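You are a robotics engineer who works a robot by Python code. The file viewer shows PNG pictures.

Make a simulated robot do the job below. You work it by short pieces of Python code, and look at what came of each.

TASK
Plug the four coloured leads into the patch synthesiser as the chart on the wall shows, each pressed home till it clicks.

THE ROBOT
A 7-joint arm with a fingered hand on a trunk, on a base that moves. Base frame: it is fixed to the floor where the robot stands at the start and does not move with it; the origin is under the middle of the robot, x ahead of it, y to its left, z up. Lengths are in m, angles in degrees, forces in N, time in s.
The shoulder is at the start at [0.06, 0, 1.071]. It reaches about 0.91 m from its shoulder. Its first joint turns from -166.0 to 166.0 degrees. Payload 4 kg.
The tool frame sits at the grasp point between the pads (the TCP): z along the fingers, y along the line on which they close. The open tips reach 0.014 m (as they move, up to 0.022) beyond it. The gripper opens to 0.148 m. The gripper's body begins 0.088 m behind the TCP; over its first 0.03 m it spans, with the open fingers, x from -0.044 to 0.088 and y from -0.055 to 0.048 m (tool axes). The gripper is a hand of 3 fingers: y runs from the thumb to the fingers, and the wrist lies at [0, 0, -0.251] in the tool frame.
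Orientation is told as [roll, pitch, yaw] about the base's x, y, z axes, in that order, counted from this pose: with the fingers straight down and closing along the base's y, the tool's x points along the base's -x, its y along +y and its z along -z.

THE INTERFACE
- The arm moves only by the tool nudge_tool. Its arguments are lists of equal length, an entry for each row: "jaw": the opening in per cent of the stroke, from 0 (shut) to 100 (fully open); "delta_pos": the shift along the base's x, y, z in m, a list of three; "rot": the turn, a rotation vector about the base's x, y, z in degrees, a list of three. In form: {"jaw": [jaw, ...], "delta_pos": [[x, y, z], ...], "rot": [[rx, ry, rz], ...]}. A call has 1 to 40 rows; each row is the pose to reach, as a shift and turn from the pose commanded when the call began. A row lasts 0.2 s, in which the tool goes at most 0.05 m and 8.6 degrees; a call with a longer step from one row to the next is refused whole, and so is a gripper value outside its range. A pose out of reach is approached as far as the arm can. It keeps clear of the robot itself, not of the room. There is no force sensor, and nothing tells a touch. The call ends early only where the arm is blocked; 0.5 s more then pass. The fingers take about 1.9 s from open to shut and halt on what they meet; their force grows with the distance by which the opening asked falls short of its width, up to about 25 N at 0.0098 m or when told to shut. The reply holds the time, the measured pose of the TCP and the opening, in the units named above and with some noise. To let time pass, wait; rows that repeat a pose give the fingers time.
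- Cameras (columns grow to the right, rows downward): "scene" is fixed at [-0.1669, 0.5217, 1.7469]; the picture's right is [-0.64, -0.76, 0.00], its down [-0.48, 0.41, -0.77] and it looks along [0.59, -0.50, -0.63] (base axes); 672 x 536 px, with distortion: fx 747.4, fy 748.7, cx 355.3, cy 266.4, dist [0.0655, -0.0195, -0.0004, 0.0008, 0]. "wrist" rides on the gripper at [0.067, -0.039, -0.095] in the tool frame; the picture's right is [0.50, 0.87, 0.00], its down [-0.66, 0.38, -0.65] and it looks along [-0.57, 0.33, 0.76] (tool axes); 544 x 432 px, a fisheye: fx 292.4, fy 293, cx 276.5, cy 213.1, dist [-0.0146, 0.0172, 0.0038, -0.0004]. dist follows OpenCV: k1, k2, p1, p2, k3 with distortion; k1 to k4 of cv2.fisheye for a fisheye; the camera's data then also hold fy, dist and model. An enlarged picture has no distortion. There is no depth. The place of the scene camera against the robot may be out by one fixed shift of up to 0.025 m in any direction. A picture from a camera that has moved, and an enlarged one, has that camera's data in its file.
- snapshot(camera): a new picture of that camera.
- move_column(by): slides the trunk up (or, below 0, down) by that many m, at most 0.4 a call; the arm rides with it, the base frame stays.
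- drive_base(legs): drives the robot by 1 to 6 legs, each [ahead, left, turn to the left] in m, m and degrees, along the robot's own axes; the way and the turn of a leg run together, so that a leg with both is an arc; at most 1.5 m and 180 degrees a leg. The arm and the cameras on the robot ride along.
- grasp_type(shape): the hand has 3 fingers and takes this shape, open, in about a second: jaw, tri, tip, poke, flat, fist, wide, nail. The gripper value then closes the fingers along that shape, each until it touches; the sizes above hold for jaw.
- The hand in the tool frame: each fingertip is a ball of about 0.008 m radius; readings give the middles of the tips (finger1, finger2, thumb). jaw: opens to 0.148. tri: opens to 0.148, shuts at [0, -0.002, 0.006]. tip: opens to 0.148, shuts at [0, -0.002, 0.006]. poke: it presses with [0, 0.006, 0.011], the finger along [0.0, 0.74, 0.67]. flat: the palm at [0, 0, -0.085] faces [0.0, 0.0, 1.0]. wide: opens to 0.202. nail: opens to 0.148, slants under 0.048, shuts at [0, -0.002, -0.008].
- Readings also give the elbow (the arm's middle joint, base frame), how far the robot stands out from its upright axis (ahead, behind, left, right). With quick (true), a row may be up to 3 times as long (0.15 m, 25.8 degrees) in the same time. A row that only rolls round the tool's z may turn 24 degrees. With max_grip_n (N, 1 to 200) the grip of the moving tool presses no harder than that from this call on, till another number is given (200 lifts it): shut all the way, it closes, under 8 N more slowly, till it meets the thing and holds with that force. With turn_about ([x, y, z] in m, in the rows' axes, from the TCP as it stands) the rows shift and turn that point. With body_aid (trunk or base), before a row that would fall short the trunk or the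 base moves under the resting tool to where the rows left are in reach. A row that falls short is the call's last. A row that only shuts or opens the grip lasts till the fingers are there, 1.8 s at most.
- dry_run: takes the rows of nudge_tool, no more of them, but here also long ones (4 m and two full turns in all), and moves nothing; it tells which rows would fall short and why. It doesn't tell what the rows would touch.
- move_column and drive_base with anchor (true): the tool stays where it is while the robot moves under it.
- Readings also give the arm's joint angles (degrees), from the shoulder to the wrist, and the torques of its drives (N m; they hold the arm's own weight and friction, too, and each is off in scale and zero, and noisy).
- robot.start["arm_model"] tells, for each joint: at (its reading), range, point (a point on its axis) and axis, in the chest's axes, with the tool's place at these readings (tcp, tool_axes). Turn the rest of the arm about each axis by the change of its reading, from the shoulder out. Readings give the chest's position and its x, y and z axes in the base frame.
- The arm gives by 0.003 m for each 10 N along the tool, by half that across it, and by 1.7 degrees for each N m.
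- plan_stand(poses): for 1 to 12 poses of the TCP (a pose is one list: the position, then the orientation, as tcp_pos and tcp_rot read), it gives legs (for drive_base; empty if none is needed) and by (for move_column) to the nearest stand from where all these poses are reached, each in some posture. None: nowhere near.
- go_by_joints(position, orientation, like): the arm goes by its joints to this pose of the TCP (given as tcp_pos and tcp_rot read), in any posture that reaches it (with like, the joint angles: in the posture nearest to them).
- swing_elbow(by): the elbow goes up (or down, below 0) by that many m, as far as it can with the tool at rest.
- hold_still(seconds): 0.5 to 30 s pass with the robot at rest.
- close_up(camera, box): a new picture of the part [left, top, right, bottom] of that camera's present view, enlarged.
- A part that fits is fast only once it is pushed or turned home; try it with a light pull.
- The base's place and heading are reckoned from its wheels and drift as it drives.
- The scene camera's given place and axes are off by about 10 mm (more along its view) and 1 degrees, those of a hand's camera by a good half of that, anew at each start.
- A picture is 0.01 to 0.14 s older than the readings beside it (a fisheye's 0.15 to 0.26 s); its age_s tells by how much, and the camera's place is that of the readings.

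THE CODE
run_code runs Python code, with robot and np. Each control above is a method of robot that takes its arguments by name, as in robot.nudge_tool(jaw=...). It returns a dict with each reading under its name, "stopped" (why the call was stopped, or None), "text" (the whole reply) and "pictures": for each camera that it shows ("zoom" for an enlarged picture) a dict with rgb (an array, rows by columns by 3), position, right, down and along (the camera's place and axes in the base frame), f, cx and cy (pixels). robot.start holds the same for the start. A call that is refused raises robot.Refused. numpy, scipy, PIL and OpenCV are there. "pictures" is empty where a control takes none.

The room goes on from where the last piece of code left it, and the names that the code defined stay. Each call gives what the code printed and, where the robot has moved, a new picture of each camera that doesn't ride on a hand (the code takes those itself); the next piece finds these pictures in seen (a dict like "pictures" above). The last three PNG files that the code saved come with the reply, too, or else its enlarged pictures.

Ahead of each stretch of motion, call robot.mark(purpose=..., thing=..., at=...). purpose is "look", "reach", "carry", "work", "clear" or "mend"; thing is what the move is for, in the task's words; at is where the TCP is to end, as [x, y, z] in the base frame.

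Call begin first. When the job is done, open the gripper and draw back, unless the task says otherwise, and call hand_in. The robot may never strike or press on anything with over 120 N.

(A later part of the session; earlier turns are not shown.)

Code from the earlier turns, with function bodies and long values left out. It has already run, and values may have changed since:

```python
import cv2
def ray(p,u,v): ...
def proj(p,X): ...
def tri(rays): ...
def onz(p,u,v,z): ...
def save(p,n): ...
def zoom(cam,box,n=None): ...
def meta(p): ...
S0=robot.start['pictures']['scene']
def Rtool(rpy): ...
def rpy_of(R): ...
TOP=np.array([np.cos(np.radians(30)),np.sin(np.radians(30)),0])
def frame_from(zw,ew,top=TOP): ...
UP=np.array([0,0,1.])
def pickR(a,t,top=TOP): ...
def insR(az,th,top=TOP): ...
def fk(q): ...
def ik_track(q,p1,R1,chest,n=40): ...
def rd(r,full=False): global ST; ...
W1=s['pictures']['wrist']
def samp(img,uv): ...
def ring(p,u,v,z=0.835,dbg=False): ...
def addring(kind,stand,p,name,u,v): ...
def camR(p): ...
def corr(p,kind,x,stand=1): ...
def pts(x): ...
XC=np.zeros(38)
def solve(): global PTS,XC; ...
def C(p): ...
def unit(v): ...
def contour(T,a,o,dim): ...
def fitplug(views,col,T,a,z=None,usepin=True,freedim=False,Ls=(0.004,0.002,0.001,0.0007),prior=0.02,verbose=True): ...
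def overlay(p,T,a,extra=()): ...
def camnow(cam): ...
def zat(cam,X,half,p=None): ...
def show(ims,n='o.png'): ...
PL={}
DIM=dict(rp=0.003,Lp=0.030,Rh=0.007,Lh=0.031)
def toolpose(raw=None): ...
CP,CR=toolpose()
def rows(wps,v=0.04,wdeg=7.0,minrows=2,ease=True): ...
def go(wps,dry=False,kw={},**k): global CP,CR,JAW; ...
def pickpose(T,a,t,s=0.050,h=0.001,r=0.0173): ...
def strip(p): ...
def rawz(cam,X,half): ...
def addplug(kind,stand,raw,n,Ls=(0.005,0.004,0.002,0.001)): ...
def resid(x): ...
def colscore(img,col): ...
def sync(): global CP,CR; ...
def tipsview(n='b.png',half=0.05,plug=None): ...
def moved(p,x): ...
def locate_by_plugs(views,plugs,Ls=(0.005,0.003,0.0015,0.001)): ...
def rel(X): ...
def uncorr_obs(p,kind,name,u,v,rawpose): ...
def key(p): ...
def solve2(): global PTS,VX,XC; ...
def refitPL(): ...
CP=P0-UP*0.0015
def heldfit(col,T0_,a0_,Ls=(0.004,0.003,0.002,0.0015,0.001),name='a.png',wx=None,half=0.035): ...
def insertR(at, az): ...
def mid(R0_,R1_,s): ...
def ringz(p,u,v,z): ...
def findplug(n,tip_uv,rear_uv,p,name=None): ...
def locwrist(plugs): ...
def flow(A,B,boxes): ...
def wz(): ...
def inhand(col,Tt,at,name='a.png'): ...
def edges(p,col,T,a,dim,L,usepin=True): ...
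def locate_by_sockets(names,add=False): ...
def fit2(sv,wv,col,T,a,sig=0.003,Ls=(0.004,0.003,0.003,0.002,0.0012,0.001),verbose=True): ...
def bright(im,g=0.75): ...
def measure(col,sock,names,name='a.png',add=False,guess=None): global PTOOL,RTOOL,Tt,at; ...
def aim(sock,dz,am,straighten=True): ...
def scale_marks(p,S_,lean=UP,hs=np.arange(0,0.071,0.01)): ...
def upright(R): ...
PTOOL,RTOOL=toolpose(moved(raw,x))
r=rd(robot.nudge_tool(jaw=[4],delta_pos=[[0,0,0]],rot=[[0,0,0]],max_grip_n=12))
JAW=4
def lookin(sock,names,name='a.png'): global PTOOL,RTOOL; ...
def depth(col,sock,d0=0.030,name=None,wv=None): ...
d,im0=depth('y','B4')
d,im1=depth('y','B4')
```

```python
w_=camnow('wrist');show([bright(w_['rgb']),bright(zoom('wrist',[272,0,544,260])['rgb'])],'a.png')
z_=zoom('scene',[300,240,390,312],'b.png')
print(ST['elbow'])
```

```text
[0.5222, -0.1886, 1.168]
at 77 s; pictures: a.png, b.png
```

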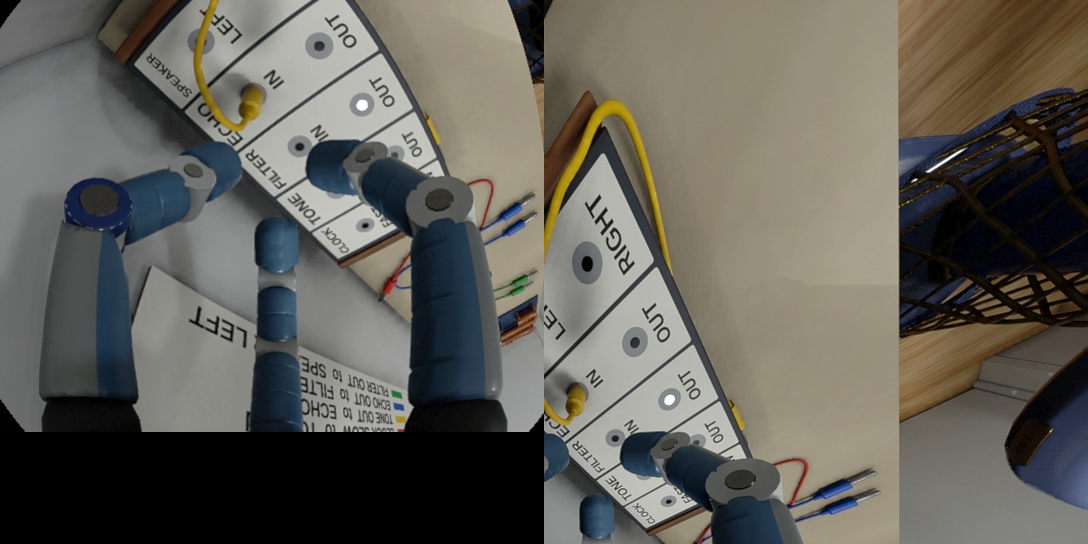

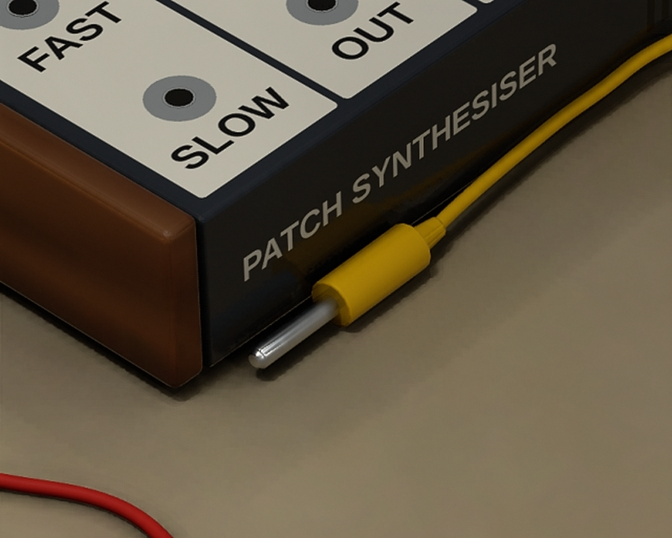

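```python
solve2();ZA=XC[21]
AIR=False
def refind(n,Ls=(0.004,0.003,0.002,0.001),name=None):
    global AIR
    AIR=False;T,a=PL[n];sv=zat('scene',T-a*0.035,0.04);T,a=fitplug([sv],n[0],T,a,z=ZA,Ls=Ls);PL[n]=(T,a)
    return overlay(sv,T,a)
ims=[refind('b1'),refind('b2')];refind('r2');show(ims,'a.png')
def check(WP):
    q=np.array(ST['joint angles'])
    for w_ in WP:
        q,e,el,wr=ik_track(q,w_[0],w_[1],np.array(ST['chest position']),n=15);print(q.round(0),round(e,4),el.round(3),wr.round(3))
T,a=PL['b1'];n_=np.cross(UP,a)
Pp,Rp=pickpose(T,a,55,s=0.049,h=0.0,r=0.0157);Pp=Pp-np.array([-0.0015,0.0,0.0015])
WP=[(np.array([0.76,-0.22,0.95]),mid(CR,Rp,0.25),18),(Pp+np.array([0.005,-0.03,0.075]),mid(CR,Rp,0.88),18),(Pp+UP*0.03,Rp,18,0.025),(Pp+UP*0.008,Rp,18,0.015)]
check(WP);go(WP,dry=True)
```

```text
rms 0.51 
scene [0.0068 0.0073 0.0305] [-0.4278 -0.4123  0.673 ] 
wrist [0.0025 0.0025 0.0057] [ 0.1662 -0.9469  0.6201] sd [0.0005 0.0005 0.0008] [0.1269 0.1462 0.1241] 
base [-0.0027  0.0002 -0.0014] 
grid [ 0.7973 -0.2749  0.8162  0.1254  0.054   0.0581  0.768 ] sd [0.0008 0.0008 0.0007 0.0022 0.0001 0.0002 0.0008] cap 0.001884741212439041
[ 0.1914 -0.2596  1.1445] [-0.   0.1  0.1] [-0.01  0.02  0.02]
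[ 0.3947 -0.2909  1.0856] [ 0.4  0.5 -1.1] [-0.07 -0.08  0.07]
[0.673  0.0791 0.928 ] [-0.9  0.3 -0.1] [0.01 0.03 0.01]
[0.6742 0.0908 0.8845] [ 0.6 -0.1  0.1] [-0.   -0.02  0.  ]
[ 0.7094 -0.2932  0.9228] [0.9 2.1 0.3] [ 0.16  0.09 -0.13]
[ 0.7261 -0.3929  0.9208] [-0.8 -1.6  0.4] [-0.06 -0.    0.07]
[ 0.7297 -0.3892  0.9136] [-0.2 -2.4  0.4] [ 0.05  0.01 -0.04]
b T [ 0.5663 -0.0202  0.768 ] a [-0.982  -0.1887  0.    ] n [[28, 20, 26, 11]] medres 0.97 
b T [0.557  0.0262 0.768 ] a [-0.9897 -0.1433  0.    ] n [[28, 20, 26, 11]] medres 1.37 
r T [0.7292 0.1711 0.768 ] a [0.3298 0.944  0.    ] n [[27, 16, 28, 11]] medres 0.99 
[  28.   45.   19.   59.  -17.   91. -132.] 0.0 [ 0.503 -0.142  1.225] [ 0.819 -0.214  1.193]
[   8.   50.   16.   84.  -13.   97. -117.] 0.0 [ 0.543 -0.059  1.203] [ 0.806 -0.008  1.018]
[   0.   59.   10.   78.  -10.   99. -118.] 0.0 [ 0.572 -0.026  1.156] [0.818 0.028 0.95 ]
[  -2.   61.    7.   77.   -8.   97. -119.] 0.0 [ 0.577 -0.017  1.143] [0.818 0.028 0.928]
14 every row is in reach
fingertips at the last pose, as now bent (base frame): [[0.598, -0.016, 0.8], [0.613, 0.008, 0.772], [0.621, -0.031, 0.772]]
at 77 s; pictures: scene, a.png
```

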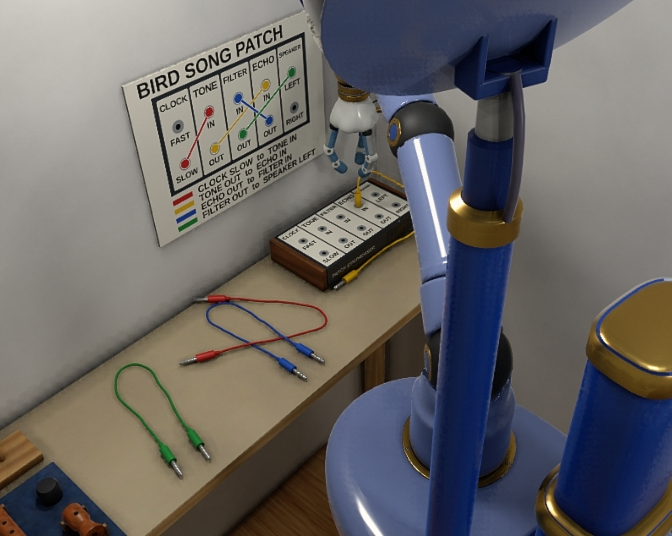

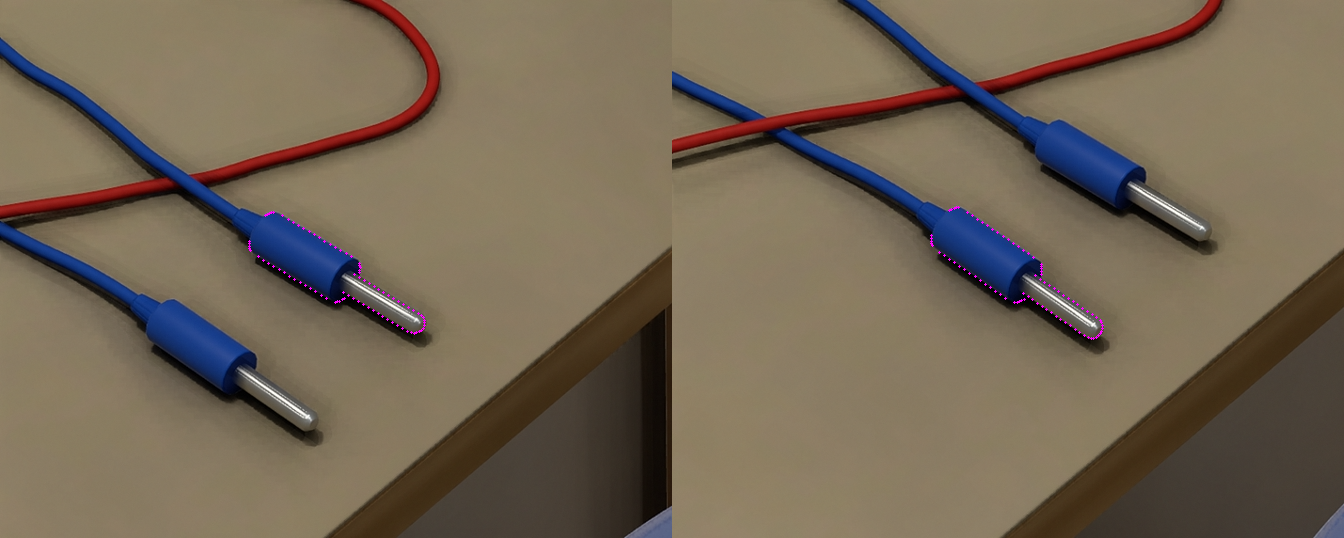

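```python
W1c=C(W1);S0c=C(S0)
c1,e1=tri([ray(W1c,120,348),ray(S0c,326,153)]);c2,e2=tri([ray(W1c,342,384),ray(S0c,160,247)]);print(c1,e1,c2,e2)
def wallx(y): return c1[0]+(y-c1[1])*(c2[0]-c1[0])/(c2[1]-c1[1])
print(wallx(0.028),wallx(0.25))
if wallx(0.028)-0.818>0.045:
    robot.mark(purpose='reach',thing='blue lead, first plug',at=Pp.tolist())
    go(WP)
    (pt,Rt),wv=locwrist([('b',PL['b1']),('b',PL['b2'])])
    print(pt-CP,[rel(pt+Rt@f_) for f_ in np.array(ST['fingertips'])])
    tw=tipsview('a.png',plug=(T,a),half=0.04);print([rel(x) for x in tw])
```

```text
[ 0.9086 -0.305   0.9208] [np.float64(0.0034936098967319786), np.float64(0.0034936098967318072)] [0.8491 0.1109 0.9221] [np.float64(0.0002731220415501742), np.float64(0.0002731220415502272)]
0.8609261831040489 0.8291399210380209
at 77 s; pictures: none, as the robot has not moved
```

```python
import glob,os
print(sorted(glob.glob('*scene*.png'))[-30:])
pt,Rt=toolpose();Wp=pt-Rt[:,2]*0.251
z_=zat('scene',pt-Rt[:,2]*0.17,0.1);im=z_['rgb'].copy()
for d in (0.12,0.15,0.18,0.251):
    X=pt-Rt[:,2]*d;u,v=proj(z_,X)[0];cv2.circle(im,(int(u),int(v)),int(0.035*z_['f']/np.linalg.norm(X-z_['position'])),(0,255,255),1)
show([im],'a.png')
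```

```text
[]
at 77 s; pictures: a.png
```

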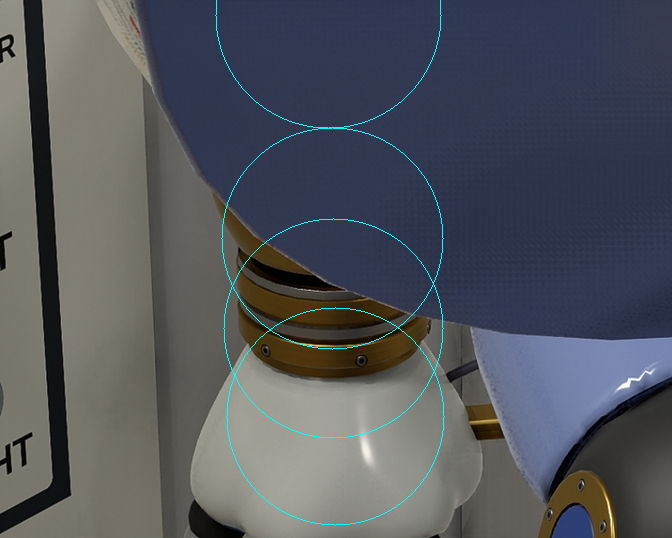

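```python
Pp,Rp=pickpose(T,a,52,s=0.049,h=0.0,r=0.0157);Pp=Pp-np.array([-0.0015,0.0,0.0015])
WP=[(np.array([0.75,-0.22,0.95]),mid(CR,Rp,0.25),18),(Pp+np.array([0.0,-0.03,0.075]),mid(CR,Rp,0.88),18),(Pp+UP*0.03,Rp,18,0.025),(Pp+UP*0.008,Rp,18,0.015)]
robot.mark(purpose='reach',thing='blue lead, first plug',at=Pp.tolist())
go(WP)
def hover(plugs):
    (pt,Rt),wv=locwrist(plugs)
    tp=np.array([rel(pt+Rt@f_) for f_ in np.array([[0.0184,0.0106,0.006],[-0.0184,0.0106,0.006],[0,-0.0213,0.006]])]);print('true-cmd',pt-CP,'\n',tp)
    tw=tipsview('a.png',plug=(T,a),half=0.04);print([rel(x) for x in tw]);return tp[1:].mean(0)
m_=hover([('b',PL['b1']),('b',PL['b2'])])
```

```text
t 80.6 stop None tcp [0.6129, -0.0115, 0.7834] [32.9, 42.8, 54.4] w 0.0269 q [7.7, 60.4, 21.7, 80.6, -17.2, 95.5, -111.3] tips [[0.0179, 0.0097, 0.0066], [-0.0188, 0.0107, 0.0059], [-0.0005, -0.0224, 0.0055]]
rows 14 err mm [-2.1 -0.9  0.5] deg [0.29 0.16 0.23] tq [0.79, -17.32, 1.92, -3.55, 0.06, 0.73, 0.0] chest [0.2055, -0.0314, 1.0117]
shift mm [-0.96  0.08  0.42] deg [-0.04  0.09 -0.24] med 0.64 [36, 23]
true-cmd [-0.003  -0.0006  0.001 ] 
 [[-0.0296  0.0004  0.0305]
 [-0.0491 -0.0181  0.0054]
 [-0.0491  0.0187  0.0052]]
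tipsW [[0.5964, -0.0158, 0.7969], [0.6121, 0.0069, 0.7728], [0.6201, -0.03, 0.7723]]
[array([-0.0304,  0.0014,  0.0289]), array([-0.0501, -0.018 ,  0.0047]), array([-0.051 ,  0.0198,  0.0042])]
at 81 s; pictures: scene, a.png
```

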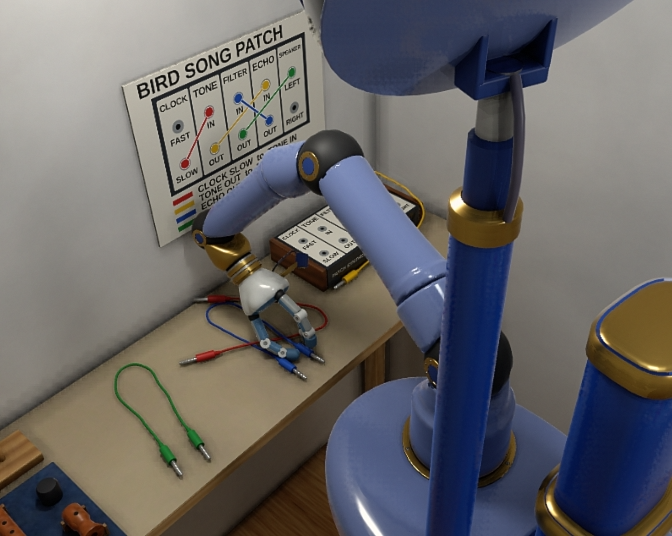

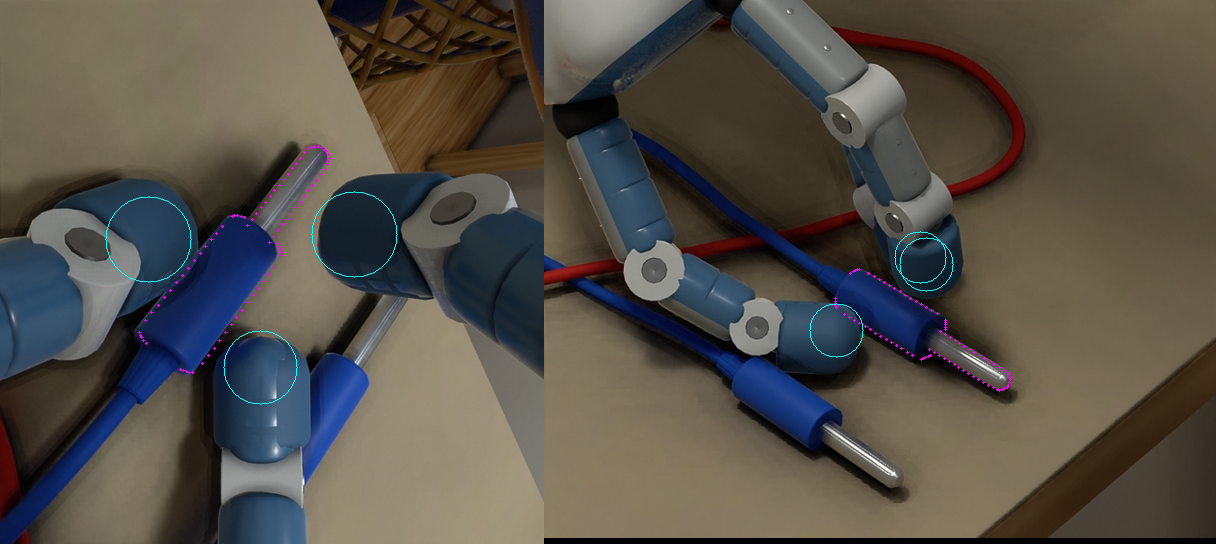

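```python
def pinch(m_,s=0.049,cap=7):
    global JAW
    go([(CP-UP*(m_[2]+0.001)-n_*m_[1]-a*(m_[0]+s),CR,18)],v=0.004)
    r=rd(robot.nudge_tool(jaw=[12,9,9,9],delta_pos=[[0,0,0]]*4,rot=[[0,0,0]]*4,max_grip_n=cap));JAW=9
def lift(dz=0.025,back=0.004,jaw=6,cap=9):
    global JAW,CP
    d=UP*dz-a*back;fr=[0.15,0.4,0.7,1.0]
    r=rd(robot.nudge_tool(jaw=[9,9,jaw,jaw],delta_pos=[(d*f).tolist() for f in fr],rot=[[0,0,0]]*4,max_grip_n=cap));JAW=jaw;CP=CP+d
def inhand(col,Tt,at,name='a.png'):
    global AIR
    pt,Rt=toolpose();T_,a_=pt+Rt@Tt,Rt@at
    sv=zat('scene',T_-a_*0.025,0.035);wv=C(zoom('wrist',[200,90,370,260]))
    T_,a_,sh=fit2(sv,wv,col,T_,a_,sig=0.002)
    show([bright(overlay(wv,T_-sh,a_)),bright(overlay(sv,T_,a_))],name)
    Tt=Rt.T@(T_-sh-pt);at=Rt.T@a_;up=unit(TOP-at*(TOP@at));lat=np.cross(up,at)
    print('tool',Tt,at,'theta',np.degrees(np.arccos(at[2])).round(1))
    for f_ in np.array(ST['fingertips']):
        X=f_-Tt;print('  s %.4f lat %.4f h %.4f D %.4f'%(-X@at,X@lat,X@up,np.linalg.norm(np.cross(X,at))))
    return Tt,at
pinch(m_);I0=wz()
robot.mark(purpose='carry',thing='blue lead, first plug to FILTER IN',at=(PTS['B3']+UP*0.06).tolist())
lift();I1=wz()
AIR=True
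Tt,at=inhand('b',np.array([0.019,0.011,0.0445]),unit([0.54,0.31,0.78]),'b.png');show([bright(I0),bright(I1)],'a.png')
```

```text
t 81.5 stop None tcp [0.6145, -0.0115, 0.7803] [32.7, 43.0, 54.3] w 0.0264 q [7.6, 60.9, 21.6, 80.3, -17.4, 95.3, -111.2] tips [[0.0179, 0.0097, 0.0066], [-0.0177, 0.0115, 0.0061], [-0.0001, -0.0195, 0.0048]]
rows 2 err mm [ 0.3 -1.7  2. ] deg [0.03 0.03 0.28] tq [-0.58, -14.66, 2.33, -2.59, 0.52, -0.65, -0.01] chest [0.2053, -0.0316, 1.0118]
t 82.7 stop None tcp [0.6143, -0.0106, 0.7775] [32.9, 42.8, 54.4] w 0.0197 q [7.6, 61.0, 21.6, 80.5, -17.4, 94.9, -111.3] tips [[0.0111, 0.007, 0.0039], [-0.0134, 0.0074, 0.0046], [0.0003, -0.0151, 0.0048]]
t 84.0 stop None tcp [0.6171, -0.0095, 0.8027] [33.6, 42.7, 54.8] w 0.0188 q [7.9, 58.8, 22.2, 80.0, -16.6, 97.8, -111.8] tips [[0.0093, 0.0048, 0.0027], [-0.0124, 0.0068, 0.0051], [0.0003, -0.0151, 0.0048]]
b T [ 0.5704 -0.0224  0.7918] a [-0.9704 -0.2416 -0.0069] shift [-1.9 -0.1 -1.1] n [[11, 15, 26, 11], [4, 14, 22, 11]] med 0.34
tool [0.0194 0.0085 0.0446] [0.5515 0.2605 0.7924] theta 37.6
  s 0.0397 lat 0.0008 h 0.0171 D 0.0171
  s 0.0493 lat -0.0119 h 0.0020 D 0.0121
  s 0.0482 lat 0.0134 h 0.0012 D 0.0134
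at 84 s; pictures: scene, b.png, a.png
```

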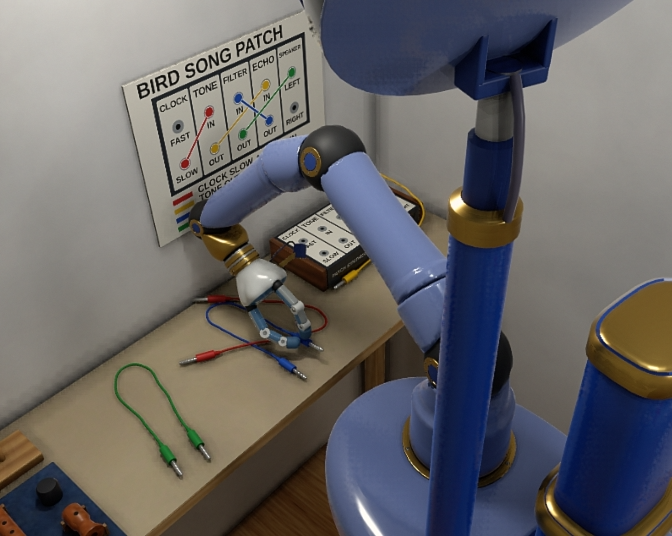

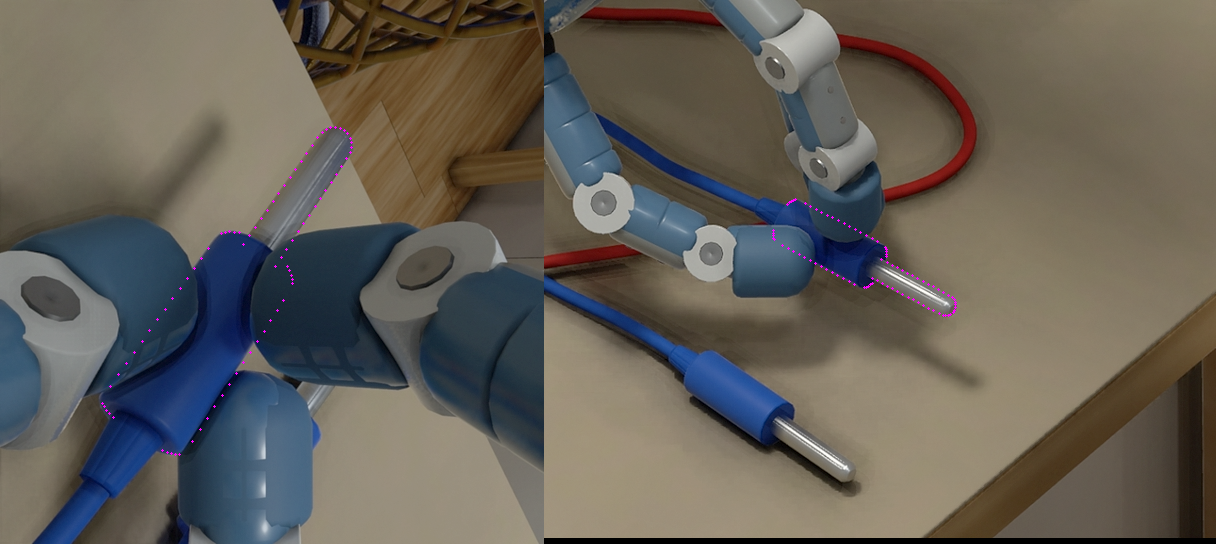

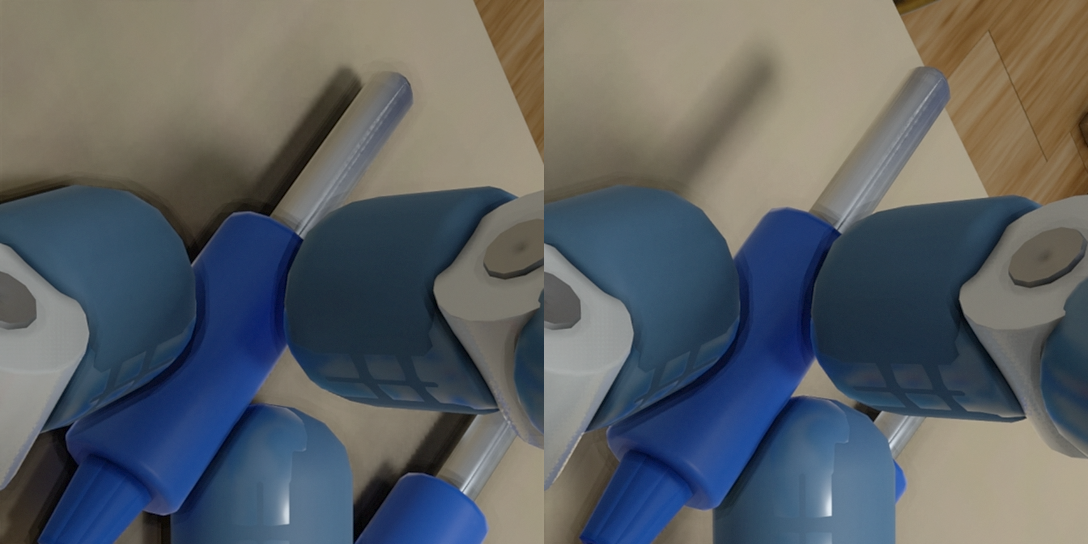

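```python
Ri=insertR(at,3);Pi=PTS['B3']+UP*0.012-Ri@Tt;Rs_=CR.copy()
WP=[(np.array([0.64,-0.025,0.865]),mid(Rs_,Ri,0.3),6),(np.array([0.725,-0.135,0.895]),mid(Rs_,Ri,0.72),6)]
check(WP+[(Pi,Ri)])
go(WP,v=0.022,wdeg=5.5);I2=wz()
show([bright(I1),bright(I2)],'a.png');save(zoom('scene',[160,190,400,382]),'b.png')
```

```text
[  11.   34.   18.   98.  -11.   75. -115.] 0.0 [ 0.48  -0.06   1.273] [ 0.745 -0.007  1.092]
[  30.   20.   18.  110.   -4.   39. -132.] 0.0 [ 0.4   -0.096  1.316] [ 0.671 -0.138  1.14 ]
[  61.   39.   39.  102.   -3.   15. -151.] 0.0 [ 0.399 -0.223  1.257] [ 0.663 -0.279  1.075]
t 86.9 stop None tcp [0.725, -0.1368, 0.8964] [-5.8, -11.0, 32.7] w 0.0156 q [37.0, 21.1, 26.4, 109.8, -8.6, 39.5, -129.2] tips [[0.0058, 0.0029, 0.0018], [-0.011, 0.0078, 0.0037], [-0.0004, -0.0148, 0.0053]]
rows 12 err mm [ 1.  -1.5  0.7] deg [-0.04 -0.03  0.4 ] tq [-0.33, -11.58, 0.79, -5.64, 0.0, -0.29, 0.06] chest [0.2054, -0.0315, 1.0117]
at 87 s; pictures: scene, a.png, b.png
```

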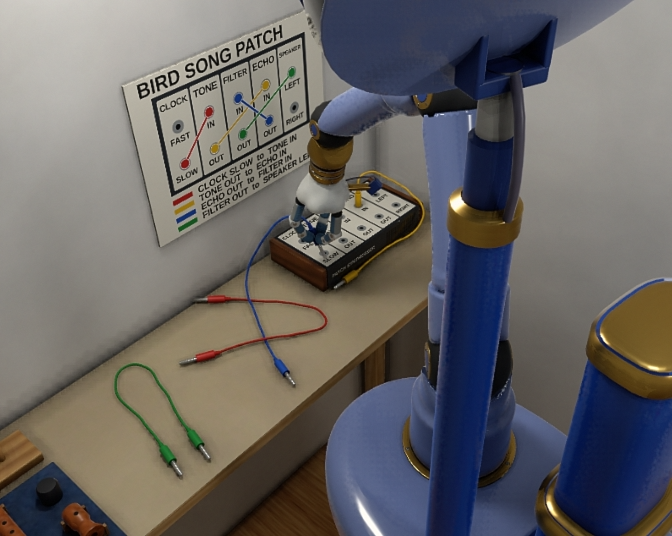

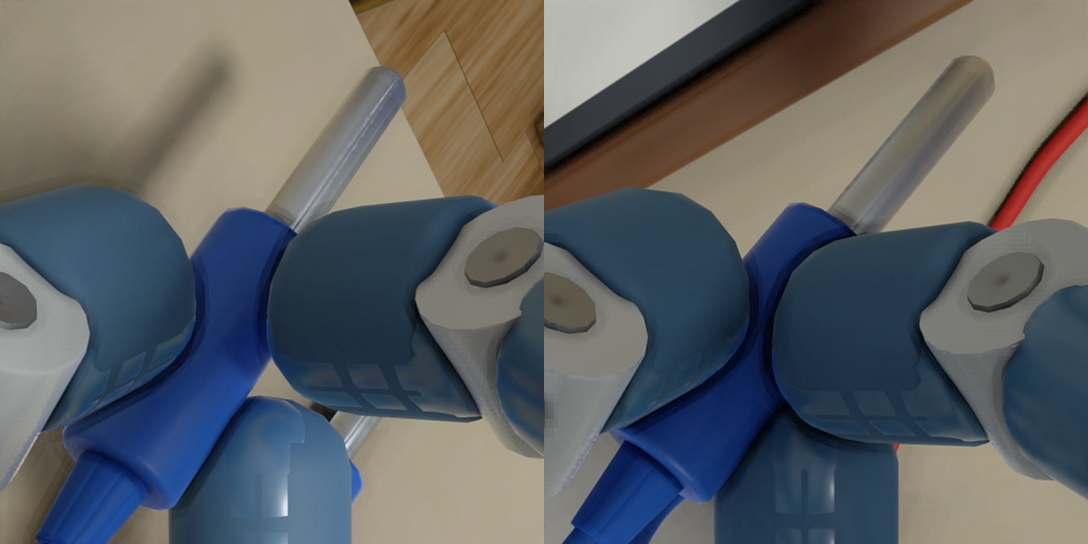

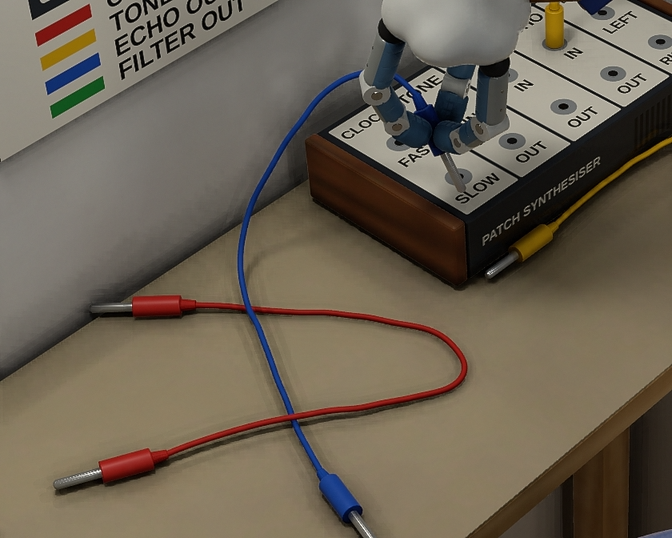

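```python
Tt,at=inhand('b',np.array([0.023,0.0125,0.0425]),unit([0.60,0.33,0.73]),'b.png')
Ri=insertR(at,3);Pi=PTS['B3']+UP*0.012-Ri@Tt-np.array([-0.001,-0.002,0.001])
go([(Pi+np.array([-0.02,0.03,0.012]),mid(CR,Ri,0.8),6),(Pi,Ri,6)],v=0.022,wdeg=5.5)
try: Tm,am=measure('b','B3',['B3','F3','F2','F4','B2','F1'])
except Exception as e: print(e)
```

```text
b T [ 0.707  -0.1389  0.8499] a [-0.5512 -0.0663 -0.8317] shift [-1.4  0.9 -1. ] n [[4, 15, 26, 11], [3, 12, 25, 11]] med 0.22
tool [0.0247 0.0112 0.0399] [0.6479 0.3193 0.6915] theta 46.2
  s 0.0412 lat 0.0003 h 0.0133 D 0.0133
  s 0.0492 lat -0.0124 h 0.0041 D 0.0131
  s 0.0485 lat 0.0123 h 0.0003 D 0.0123
t 89.2 stop None tcp [0.8163, -0.2704, 0.8748] [-24.8, -40.1, 39.1] w 0.0081 q [70.8, 43.3, 48.8, 107.8, -7.2, 4.1, -154.4] tips [[0.0104, 0.0061, 0.0064], [-0.0102, 0.0063, 0.0056], [-0.0002, -0.013, 0.0063]]
rows 9 err mm [-1.  -0.8  0.3] deg [-0.21  0.23  0.52] tq [0.36, -13.16, 4.43, -4.35, 0.03, -0.64, -0.02] chest [0.2055, -0.0316, 1.0117]
sockets [('B3', 0.61), ('F3', 1.0), ('F2', 1.0), ('F1', 1.0)] shift [-0.3 -0.2 -0.2] [-0.08  0.02  0.02] res mm 0.02
b T [ 0.8286 -0.2715  0.8198] a [ 0.1833 -0.1147 -0.9763] shift [0. 0. 0.] n [[0, 0, 4, 2], [1, 0, 9, 6]] med 0.37
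tip-socket mm [ 2.54 -0.26  3.57] lean deg [10.5 -6.6] tool [0.0282 0.0115 0.0471] [0.574  0.1479 0.8054] theta 36.4 true-cmd [-1.3 -1.   0. ]
at 89 s; pictures: scene, b.png, a.png
```

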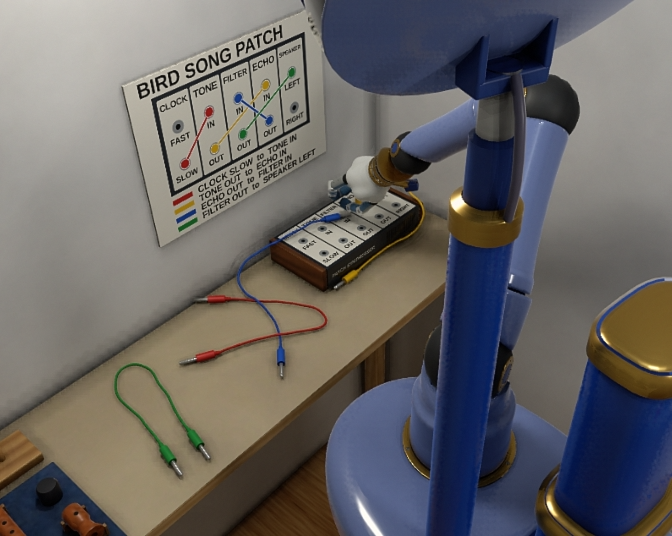

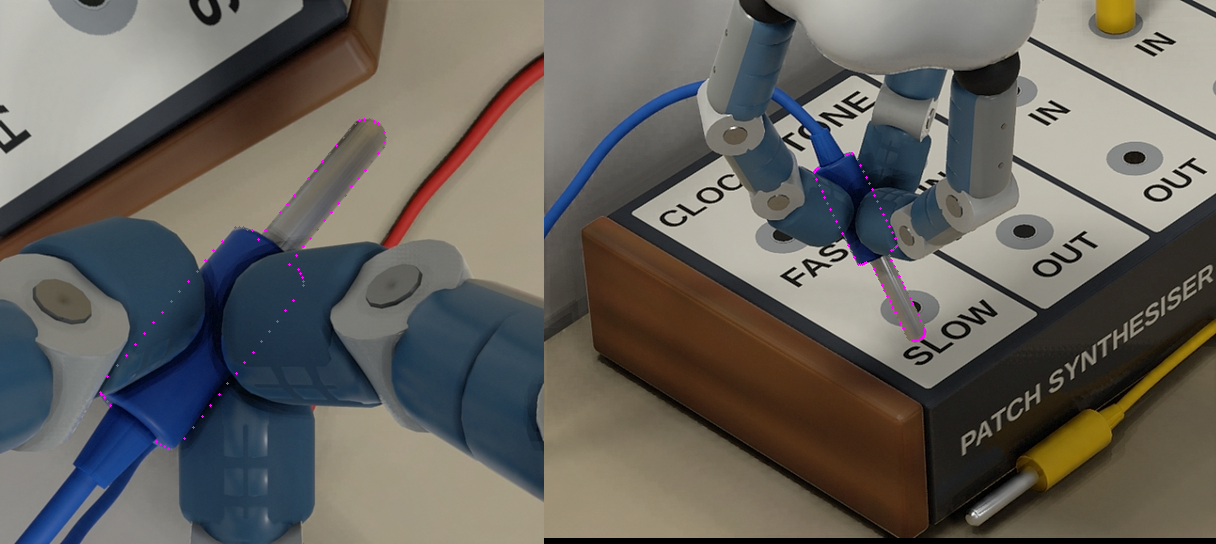

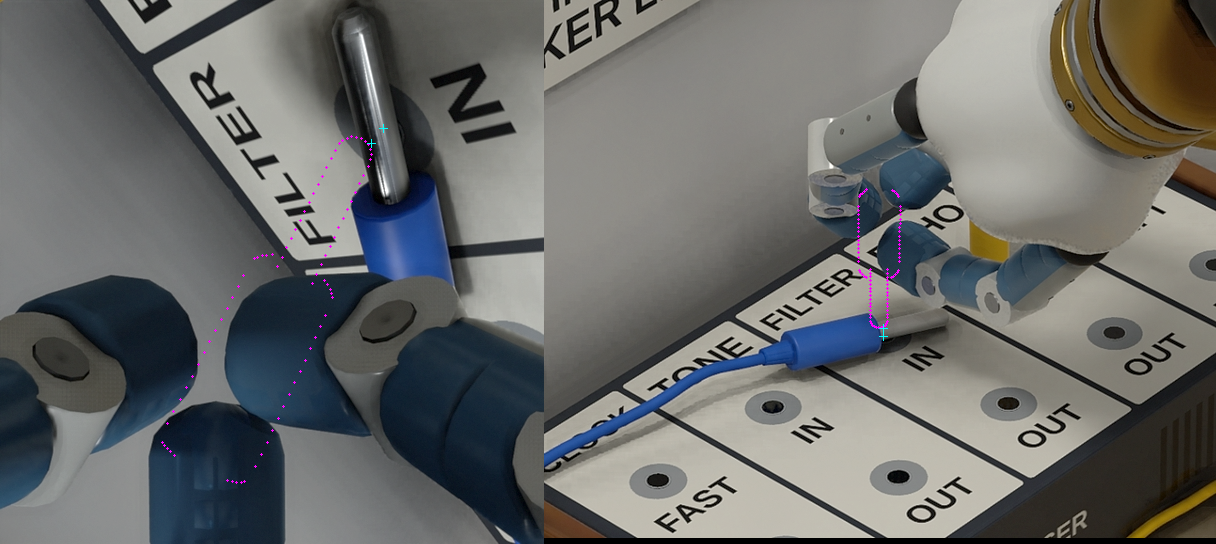

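```python
ZP=XC[17]
z_=zoom('scene',[285,180,397,270]);save(z_,'a.png');q=C(z_)
pt,Rt=toolpose();Te=PTS['B3']+np.array([-0.005,-0.02,0.007])
AIR=False
sv=zat('scene',PTS['B3']+UP*0.007,0.04)
g=np.argwhere(colscore(sv['rgb'],'b')>0.8)
print(g.min(0),g.max(0));save(sv,'b.png')
```

```text
[142   0] [416 452]
at 89 s; pictures: a.png, b.png
```

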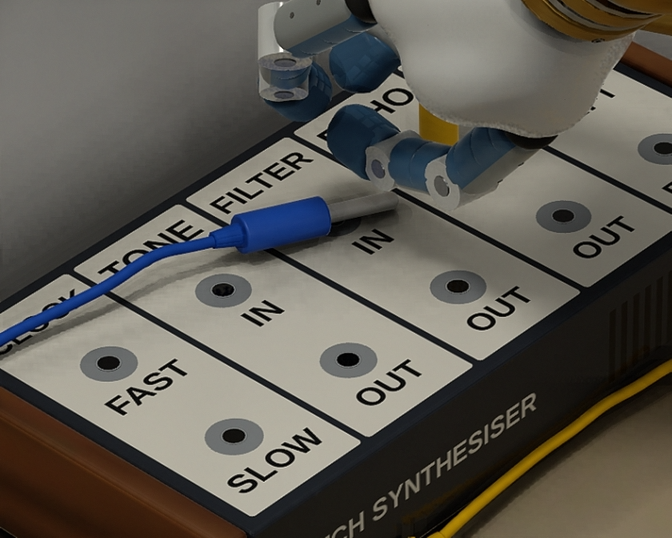

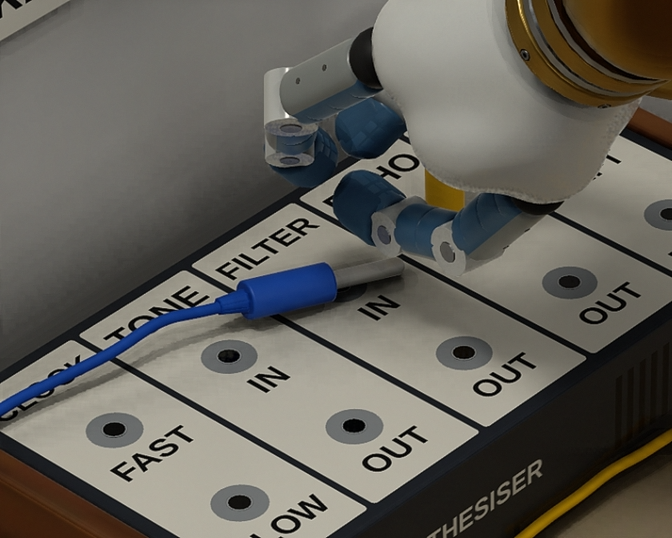

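```python
T=onz(sv,403,266,ZP+0.007);a=unit(T-onz(sv,243,299,ZP+0.007))
T,a=fitplug([sv],'b',T,a,z=ZP+0.007,Ls=(0.003,0.002,0.001),usepin=False);n_=np.cross(UP,a);PL['b1']=(T,a);print(np.degrees(np.arctan2(a[1],a[0])))
def xpose(T,a,side,s=0.0455,c=0.004):
    e=np.cross(UP,a)*side
    R=frame_from(-UP,e);return T-a*s-e*c+UP*(0.001+0.006),R
Px,Rx=xpose(T,a,-1);print(Px,Rx@TOP)
OFFV=np.array([-0.0016,-0.0017,-0.0003])
WP=[((CP+Px)/2+UP*0.02,mid(CR,Rx,0.6),24),(Px-OFFV+UP*0.02,Rx,24,0.015)]
check(WP)
robot.mark(purpose='mend',thing='blue lead, first plug',at=Px.tolist())
go(WP,v=0.02)
x,raw=locate_by_sockets(['F3','F4','F2','F1','B2','B5','F5']);PTOOL,RTOOL=toolpose(moved(raw,x));print('true-cmd',PTOOL-CP,'to go',Px-PTOOL)
tw=tipsview('a.png',plug=(T,a),half=0.05);print([rel(x) for x in tw])
```

```text
b T [ 0.8146 -0.2923  0.8232] a [-0.3015 -0.9535  0.    ] n [[28, 5, 0, 0]] medres 1.46 
-107.54666233211144
[ 0.8321 -0.2501  0.8302] [-0.9535  0.3015  0.    ]
[  41.   41.   25.   84.  -13.   41. -125.] 0.0 [ 0.459 -0.182  1.246] [ 0.745 -0.256  1.11 ]
[  28.   55.   16.   57.  -14.   70. -117.] 0.0 [ 0.529 -0.162  1.179] [ 0.834 -0.248  1.101]
t 91.3 stop None tcp [0.8325, -0.2502, 0.8501] [0.2, 0.0, 13.0] w 0.0349 q [29.3, 54.5, 17.2, 57.1, -14.6, 70.3, -117.0] tips [[0.0218, 0.0132, 0.0057], [-0.0221, 0.0123, 0.0058], [0.0002, -0.0252, 0.0057]]
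rows 8 err mm [-1.1 -1.6  1. ] deg [0.18 0.13 0.41] tq [0.01, -18.47, 1.15, -6.13, -0.08, -0.01, 0.02] chest [0.2051, -0.0312, 1.0107]
sockets [('F3', 1.0), ('F2', 1.0), ('F1', 1.0), ('B5', 1.0)] shift [-1.2  0.1 -1.1] [-0.04  0.07  0.07] res mm 0.02
true-cmd [-0.0025 -0.0015 -0.0002] to go [ 0.0009 -0.0002 -0.0201]
tipsW [[0.8084, -0.242, 0.8459], [0.8514, -0.2331, 0.8457], [0.838, -0.2746, 0.8457]]
[array([-0.0461, -0.0211,  0.0227]), array([-0.0675,  0.0172,  0.0225]), array([-0.0239,  0.017 ,  0.0225])]
at 91 s; pictures: scene, a.png
```

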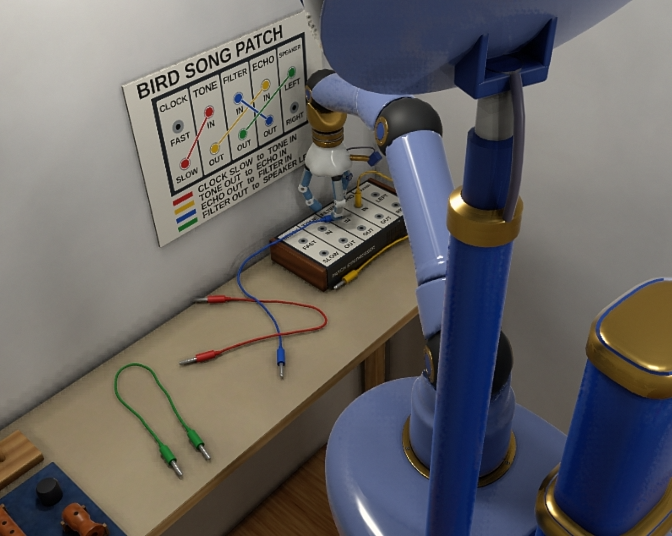

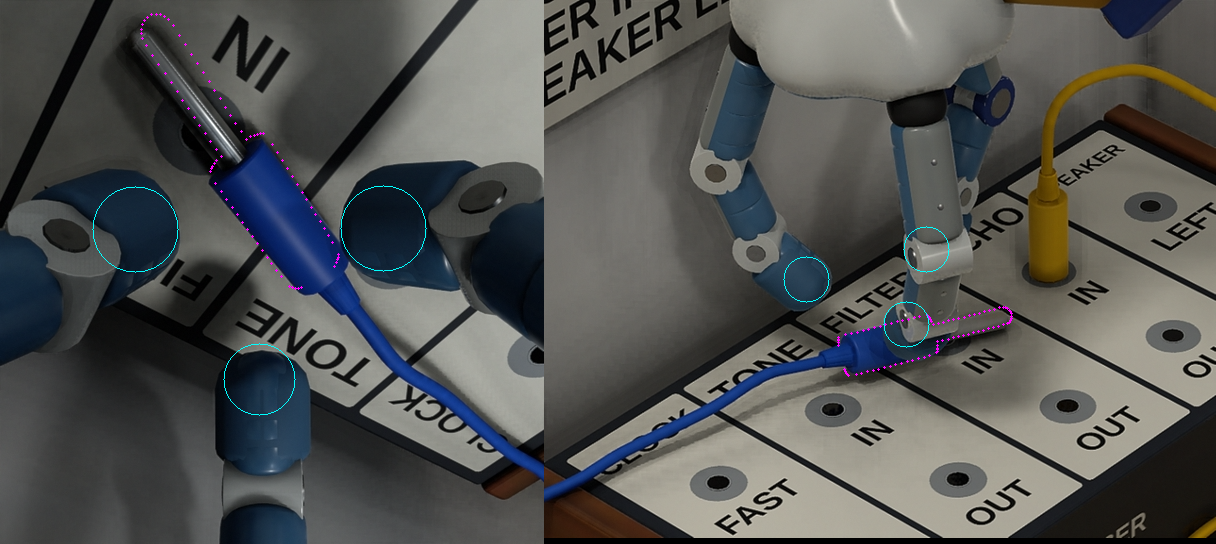

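```python
go([(CP+(Px-PTOOL)-UP*0.0012,CR,24)],v=0.008)
r=rd(robot.nudge_tool(jaw=[4],delta_pos=[[0,0,0]],rot=[[0,0,0]],max_grip_n=6));JAW=4
I0=zoom('wrist',[170,80,390,300])['rgb']
go([(CP+UP*0.015,CR,4)],v=0.006)
I1=zoom('wrist',[170,80,390,300])['rgb']
show([bright(I0),bright(I1),bright(zat('scene',CP,0.05)['rgb'])],'a.png')
```

```text
t 92.1 stop None tcp [0.8336, -0.2507, 0.8306] [0.2, -0.1, 13.0] w 0.035 q [29.2, 56.0, 16.9, 58.1, -14.9, 67.8, -116.8] tips [[0.0218, 0.0132, 0.0057], [-0.0221, 0.0123, 0.0058], [0.0002, -0.0252, 0.0057]]
rows 3 err mm [-1.6 -2.4 -0. ] deg [ 0.15 -0.03  0.52] tq [-0.45, -17.43, 1.03, -5.95, -0.01, -0.13, 0.06] chest [0.205, -0.0313, 1.0107]
t 93.0 stop None tcp [0.8338, -0.2504, 0.8309] [0.2, -0.1, 13.1] w 0.019 q [29.2, 56.0, 16.9, 58.1, -14.9, 67.8, -116.8] tips [[0.0167, 0.009, 0.005], [-0.0137, 0.0071, 0.0051], [0.0, -0.0165, 0.0063]]
t 94.2 stop None tcp [0.8337, -0.2489, 0.8449] [0.1, -0.2, 13.0] w 0.0193 q [29.2, 55.0, 17.1, 57.3, -14.7, 69.5, -116.9] tips [[0.0157, 0.0095, 0.0046], [-0.013, 0.0068, 0.0043], [0.0003, -0.0147, 0.0051]]
rows 3 err mm [-1.4 -1.1  0.8] deg [ 0.28 -0.06  0.54] tq [0.15, -18.39, 1.21, -6.6, -0.01, 0.11, 0.03] chest [0.2051, -0.0312, 1.0107]
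at 94 s; pictures: scene, a.png
```

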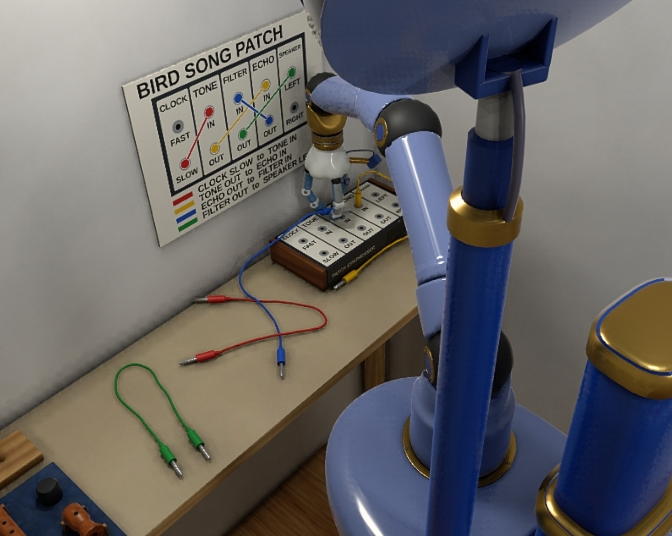

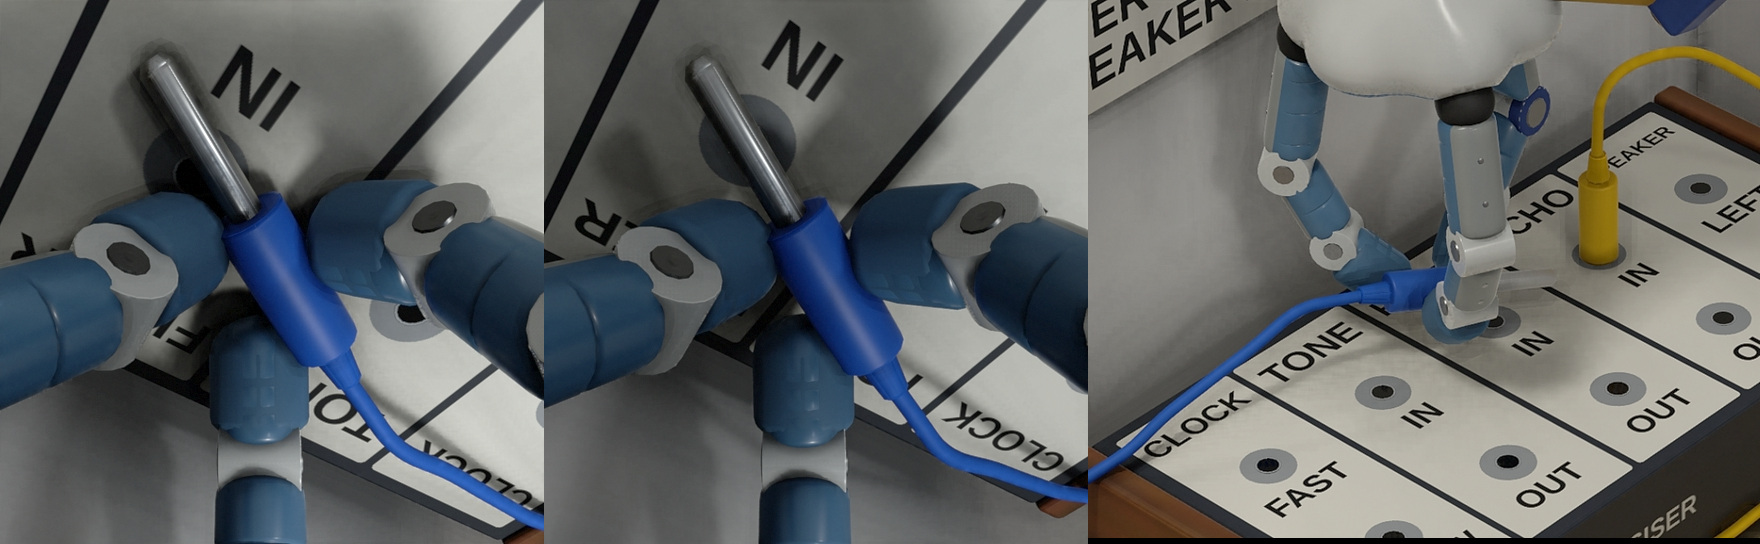

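```python
def topview(name='a.png',z=None,box=(0.48,0.92,-0.47,0.33),marks=(),sc=1500,zb=[100,150,470,446]):
    z=ZA-0.005 if z is None else z;p=C(zoom('scene',zb))
    xs=np.arange(box[1],box[0],-1/sc);ys=np.arange(box[3],box[2],-1/sc);X,Y=np.meshgrid(xs,ys,indexing='ij')
    uv=proj(p,np.c_[X.ravel(),Y.ravel(),np.full(X.size,z)]).reshape(*X.shape,2).astype(np.float32)
    im=bright(cv2.remap(p['rgb'],uv[...,0],uv[...,1],cv2.INTER_LINEAR)).copy()
    px=lambda x,y:(int((box[3]-y)*sc),int((box[1]-x)*sc))
    for x in np.arange(0.5,0.91,0.05):
        for y in np.arange(-0.45,0.31,0.05): cv2.circle(im,px(x,y),1,(255,255,255),-1)
        cv2.putText(im,'%.2f'%x,(2,px(x,0)[1]+4),0,0.4,(0,255,255),1)
    for y in np.arange(-0.4,0.31,0.1): cv2.putText(im,'%.1f'%y,(px(0,y)[0]-12,12),0,0.4,(0,255,255),1)
    for m in marks: cv2.drawMarker(im,px(m[0],m[1]),(255,0,255),cv2.MARKER_CROSS,9,1)
    show([im],name)
topview()
```

```text
at 94 s; pictures: a.png
```

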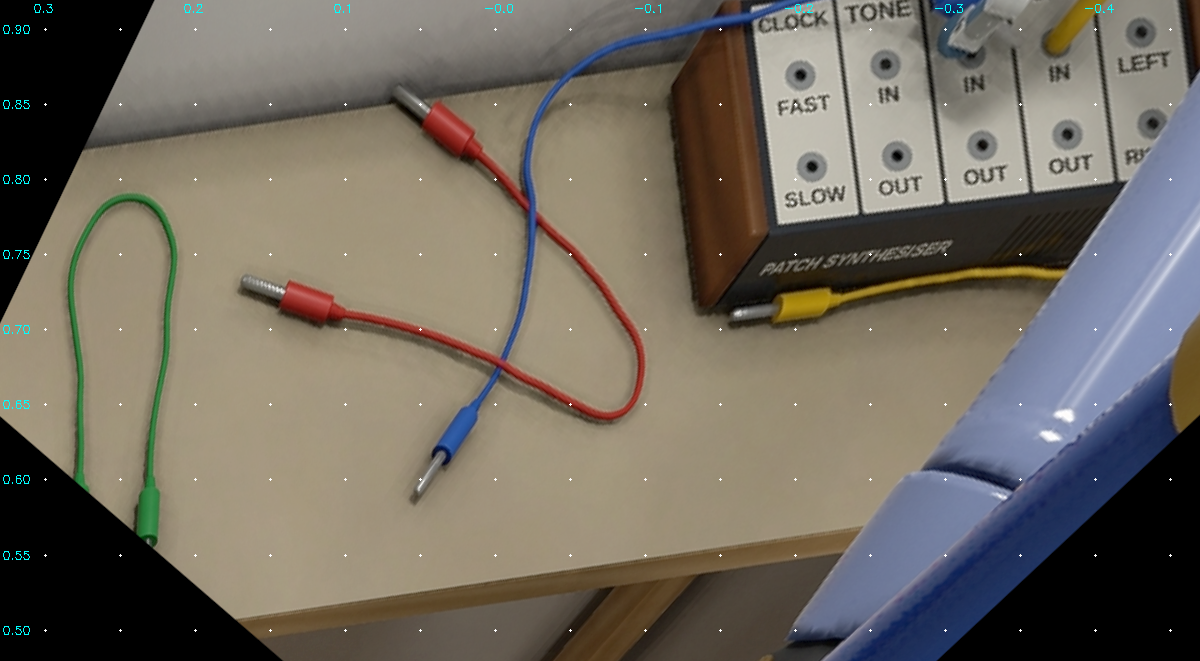

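```python
an=np.array([np.cos(np.radians(-152)),np.sin(np.radians(-152)),0]);Qn=np.array([0.605,-0.118,ZA]);Tn=Qn+an*0.049
Pn,Rn=xpose(Tn,an,-1,c=0.005)
WP=[(np.array([0.77,-0.17,0.865]),mid(CR,Rn,0.3),4),(np.array([0.67,-0.105,0.84]),mid(CR,Rn,0.8),4),(Pn-OFFV+UP*0.02,Rn,4),(Pn-OFFV+UP*0.001,Rn,4,0.008)]
check(WP);robot.mark(purpose='mend',thing='blue lead, first plug',at=Pn.tolist())
go(WP,v=0.025)
show([bright(zoom('wrist',[170,80,390,300])['rgb']),bright(zat('scene',CP+np.array([0.06,0.04,0]),0.16)['rgb'])],'a.png')
```

```text
[ 24.  37.  12.  86.  -9.  58. -98.] 0.0 [ 0.481 -0.118  1.257] [ 0.77  -0.17   1.116]
[ 16.  24.   7. 114.  -4.  42. -74.] 0.0 [ 0.427 -0.074  1.305] [ 0.67  -0.105  1.091]
[ 18.  22.   3. 128.  -3.  30. -71.] 0.0 [ 0.419 -0.079  1.309] [ 0.606 -0.122  1.046]
[ 18.  25.   3. 128.  -3.  26. -70.] 0.0 [ 0.433 -0.083  1.3  ] [ 0.606 -0.122  1.027]
t 97.6 stop None tcp [0.6045, -0.1232, 0.778] [0.5, 0.0, -31.4] w 0.0187 q [23.0, 25.1, 8.4, 128.8, -6.9, 26.5, -67.9] tips [[0.0158, 0.0083, 0.0056], [-0.0101, 0.0063, 0.0043], [0.0007, -0.0139, 0.0034]]
rows 15 err mm [-2.4 -1.1  0.6] deg [ 0.39 -0.11  0.72] tq [-0.28, -10.35, -0.14, -3.1, -0.08, -0.02, 0.07] chest [0.205, -0.0312, 1.0107]
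at 98 s; pictures: scene, a.png
```

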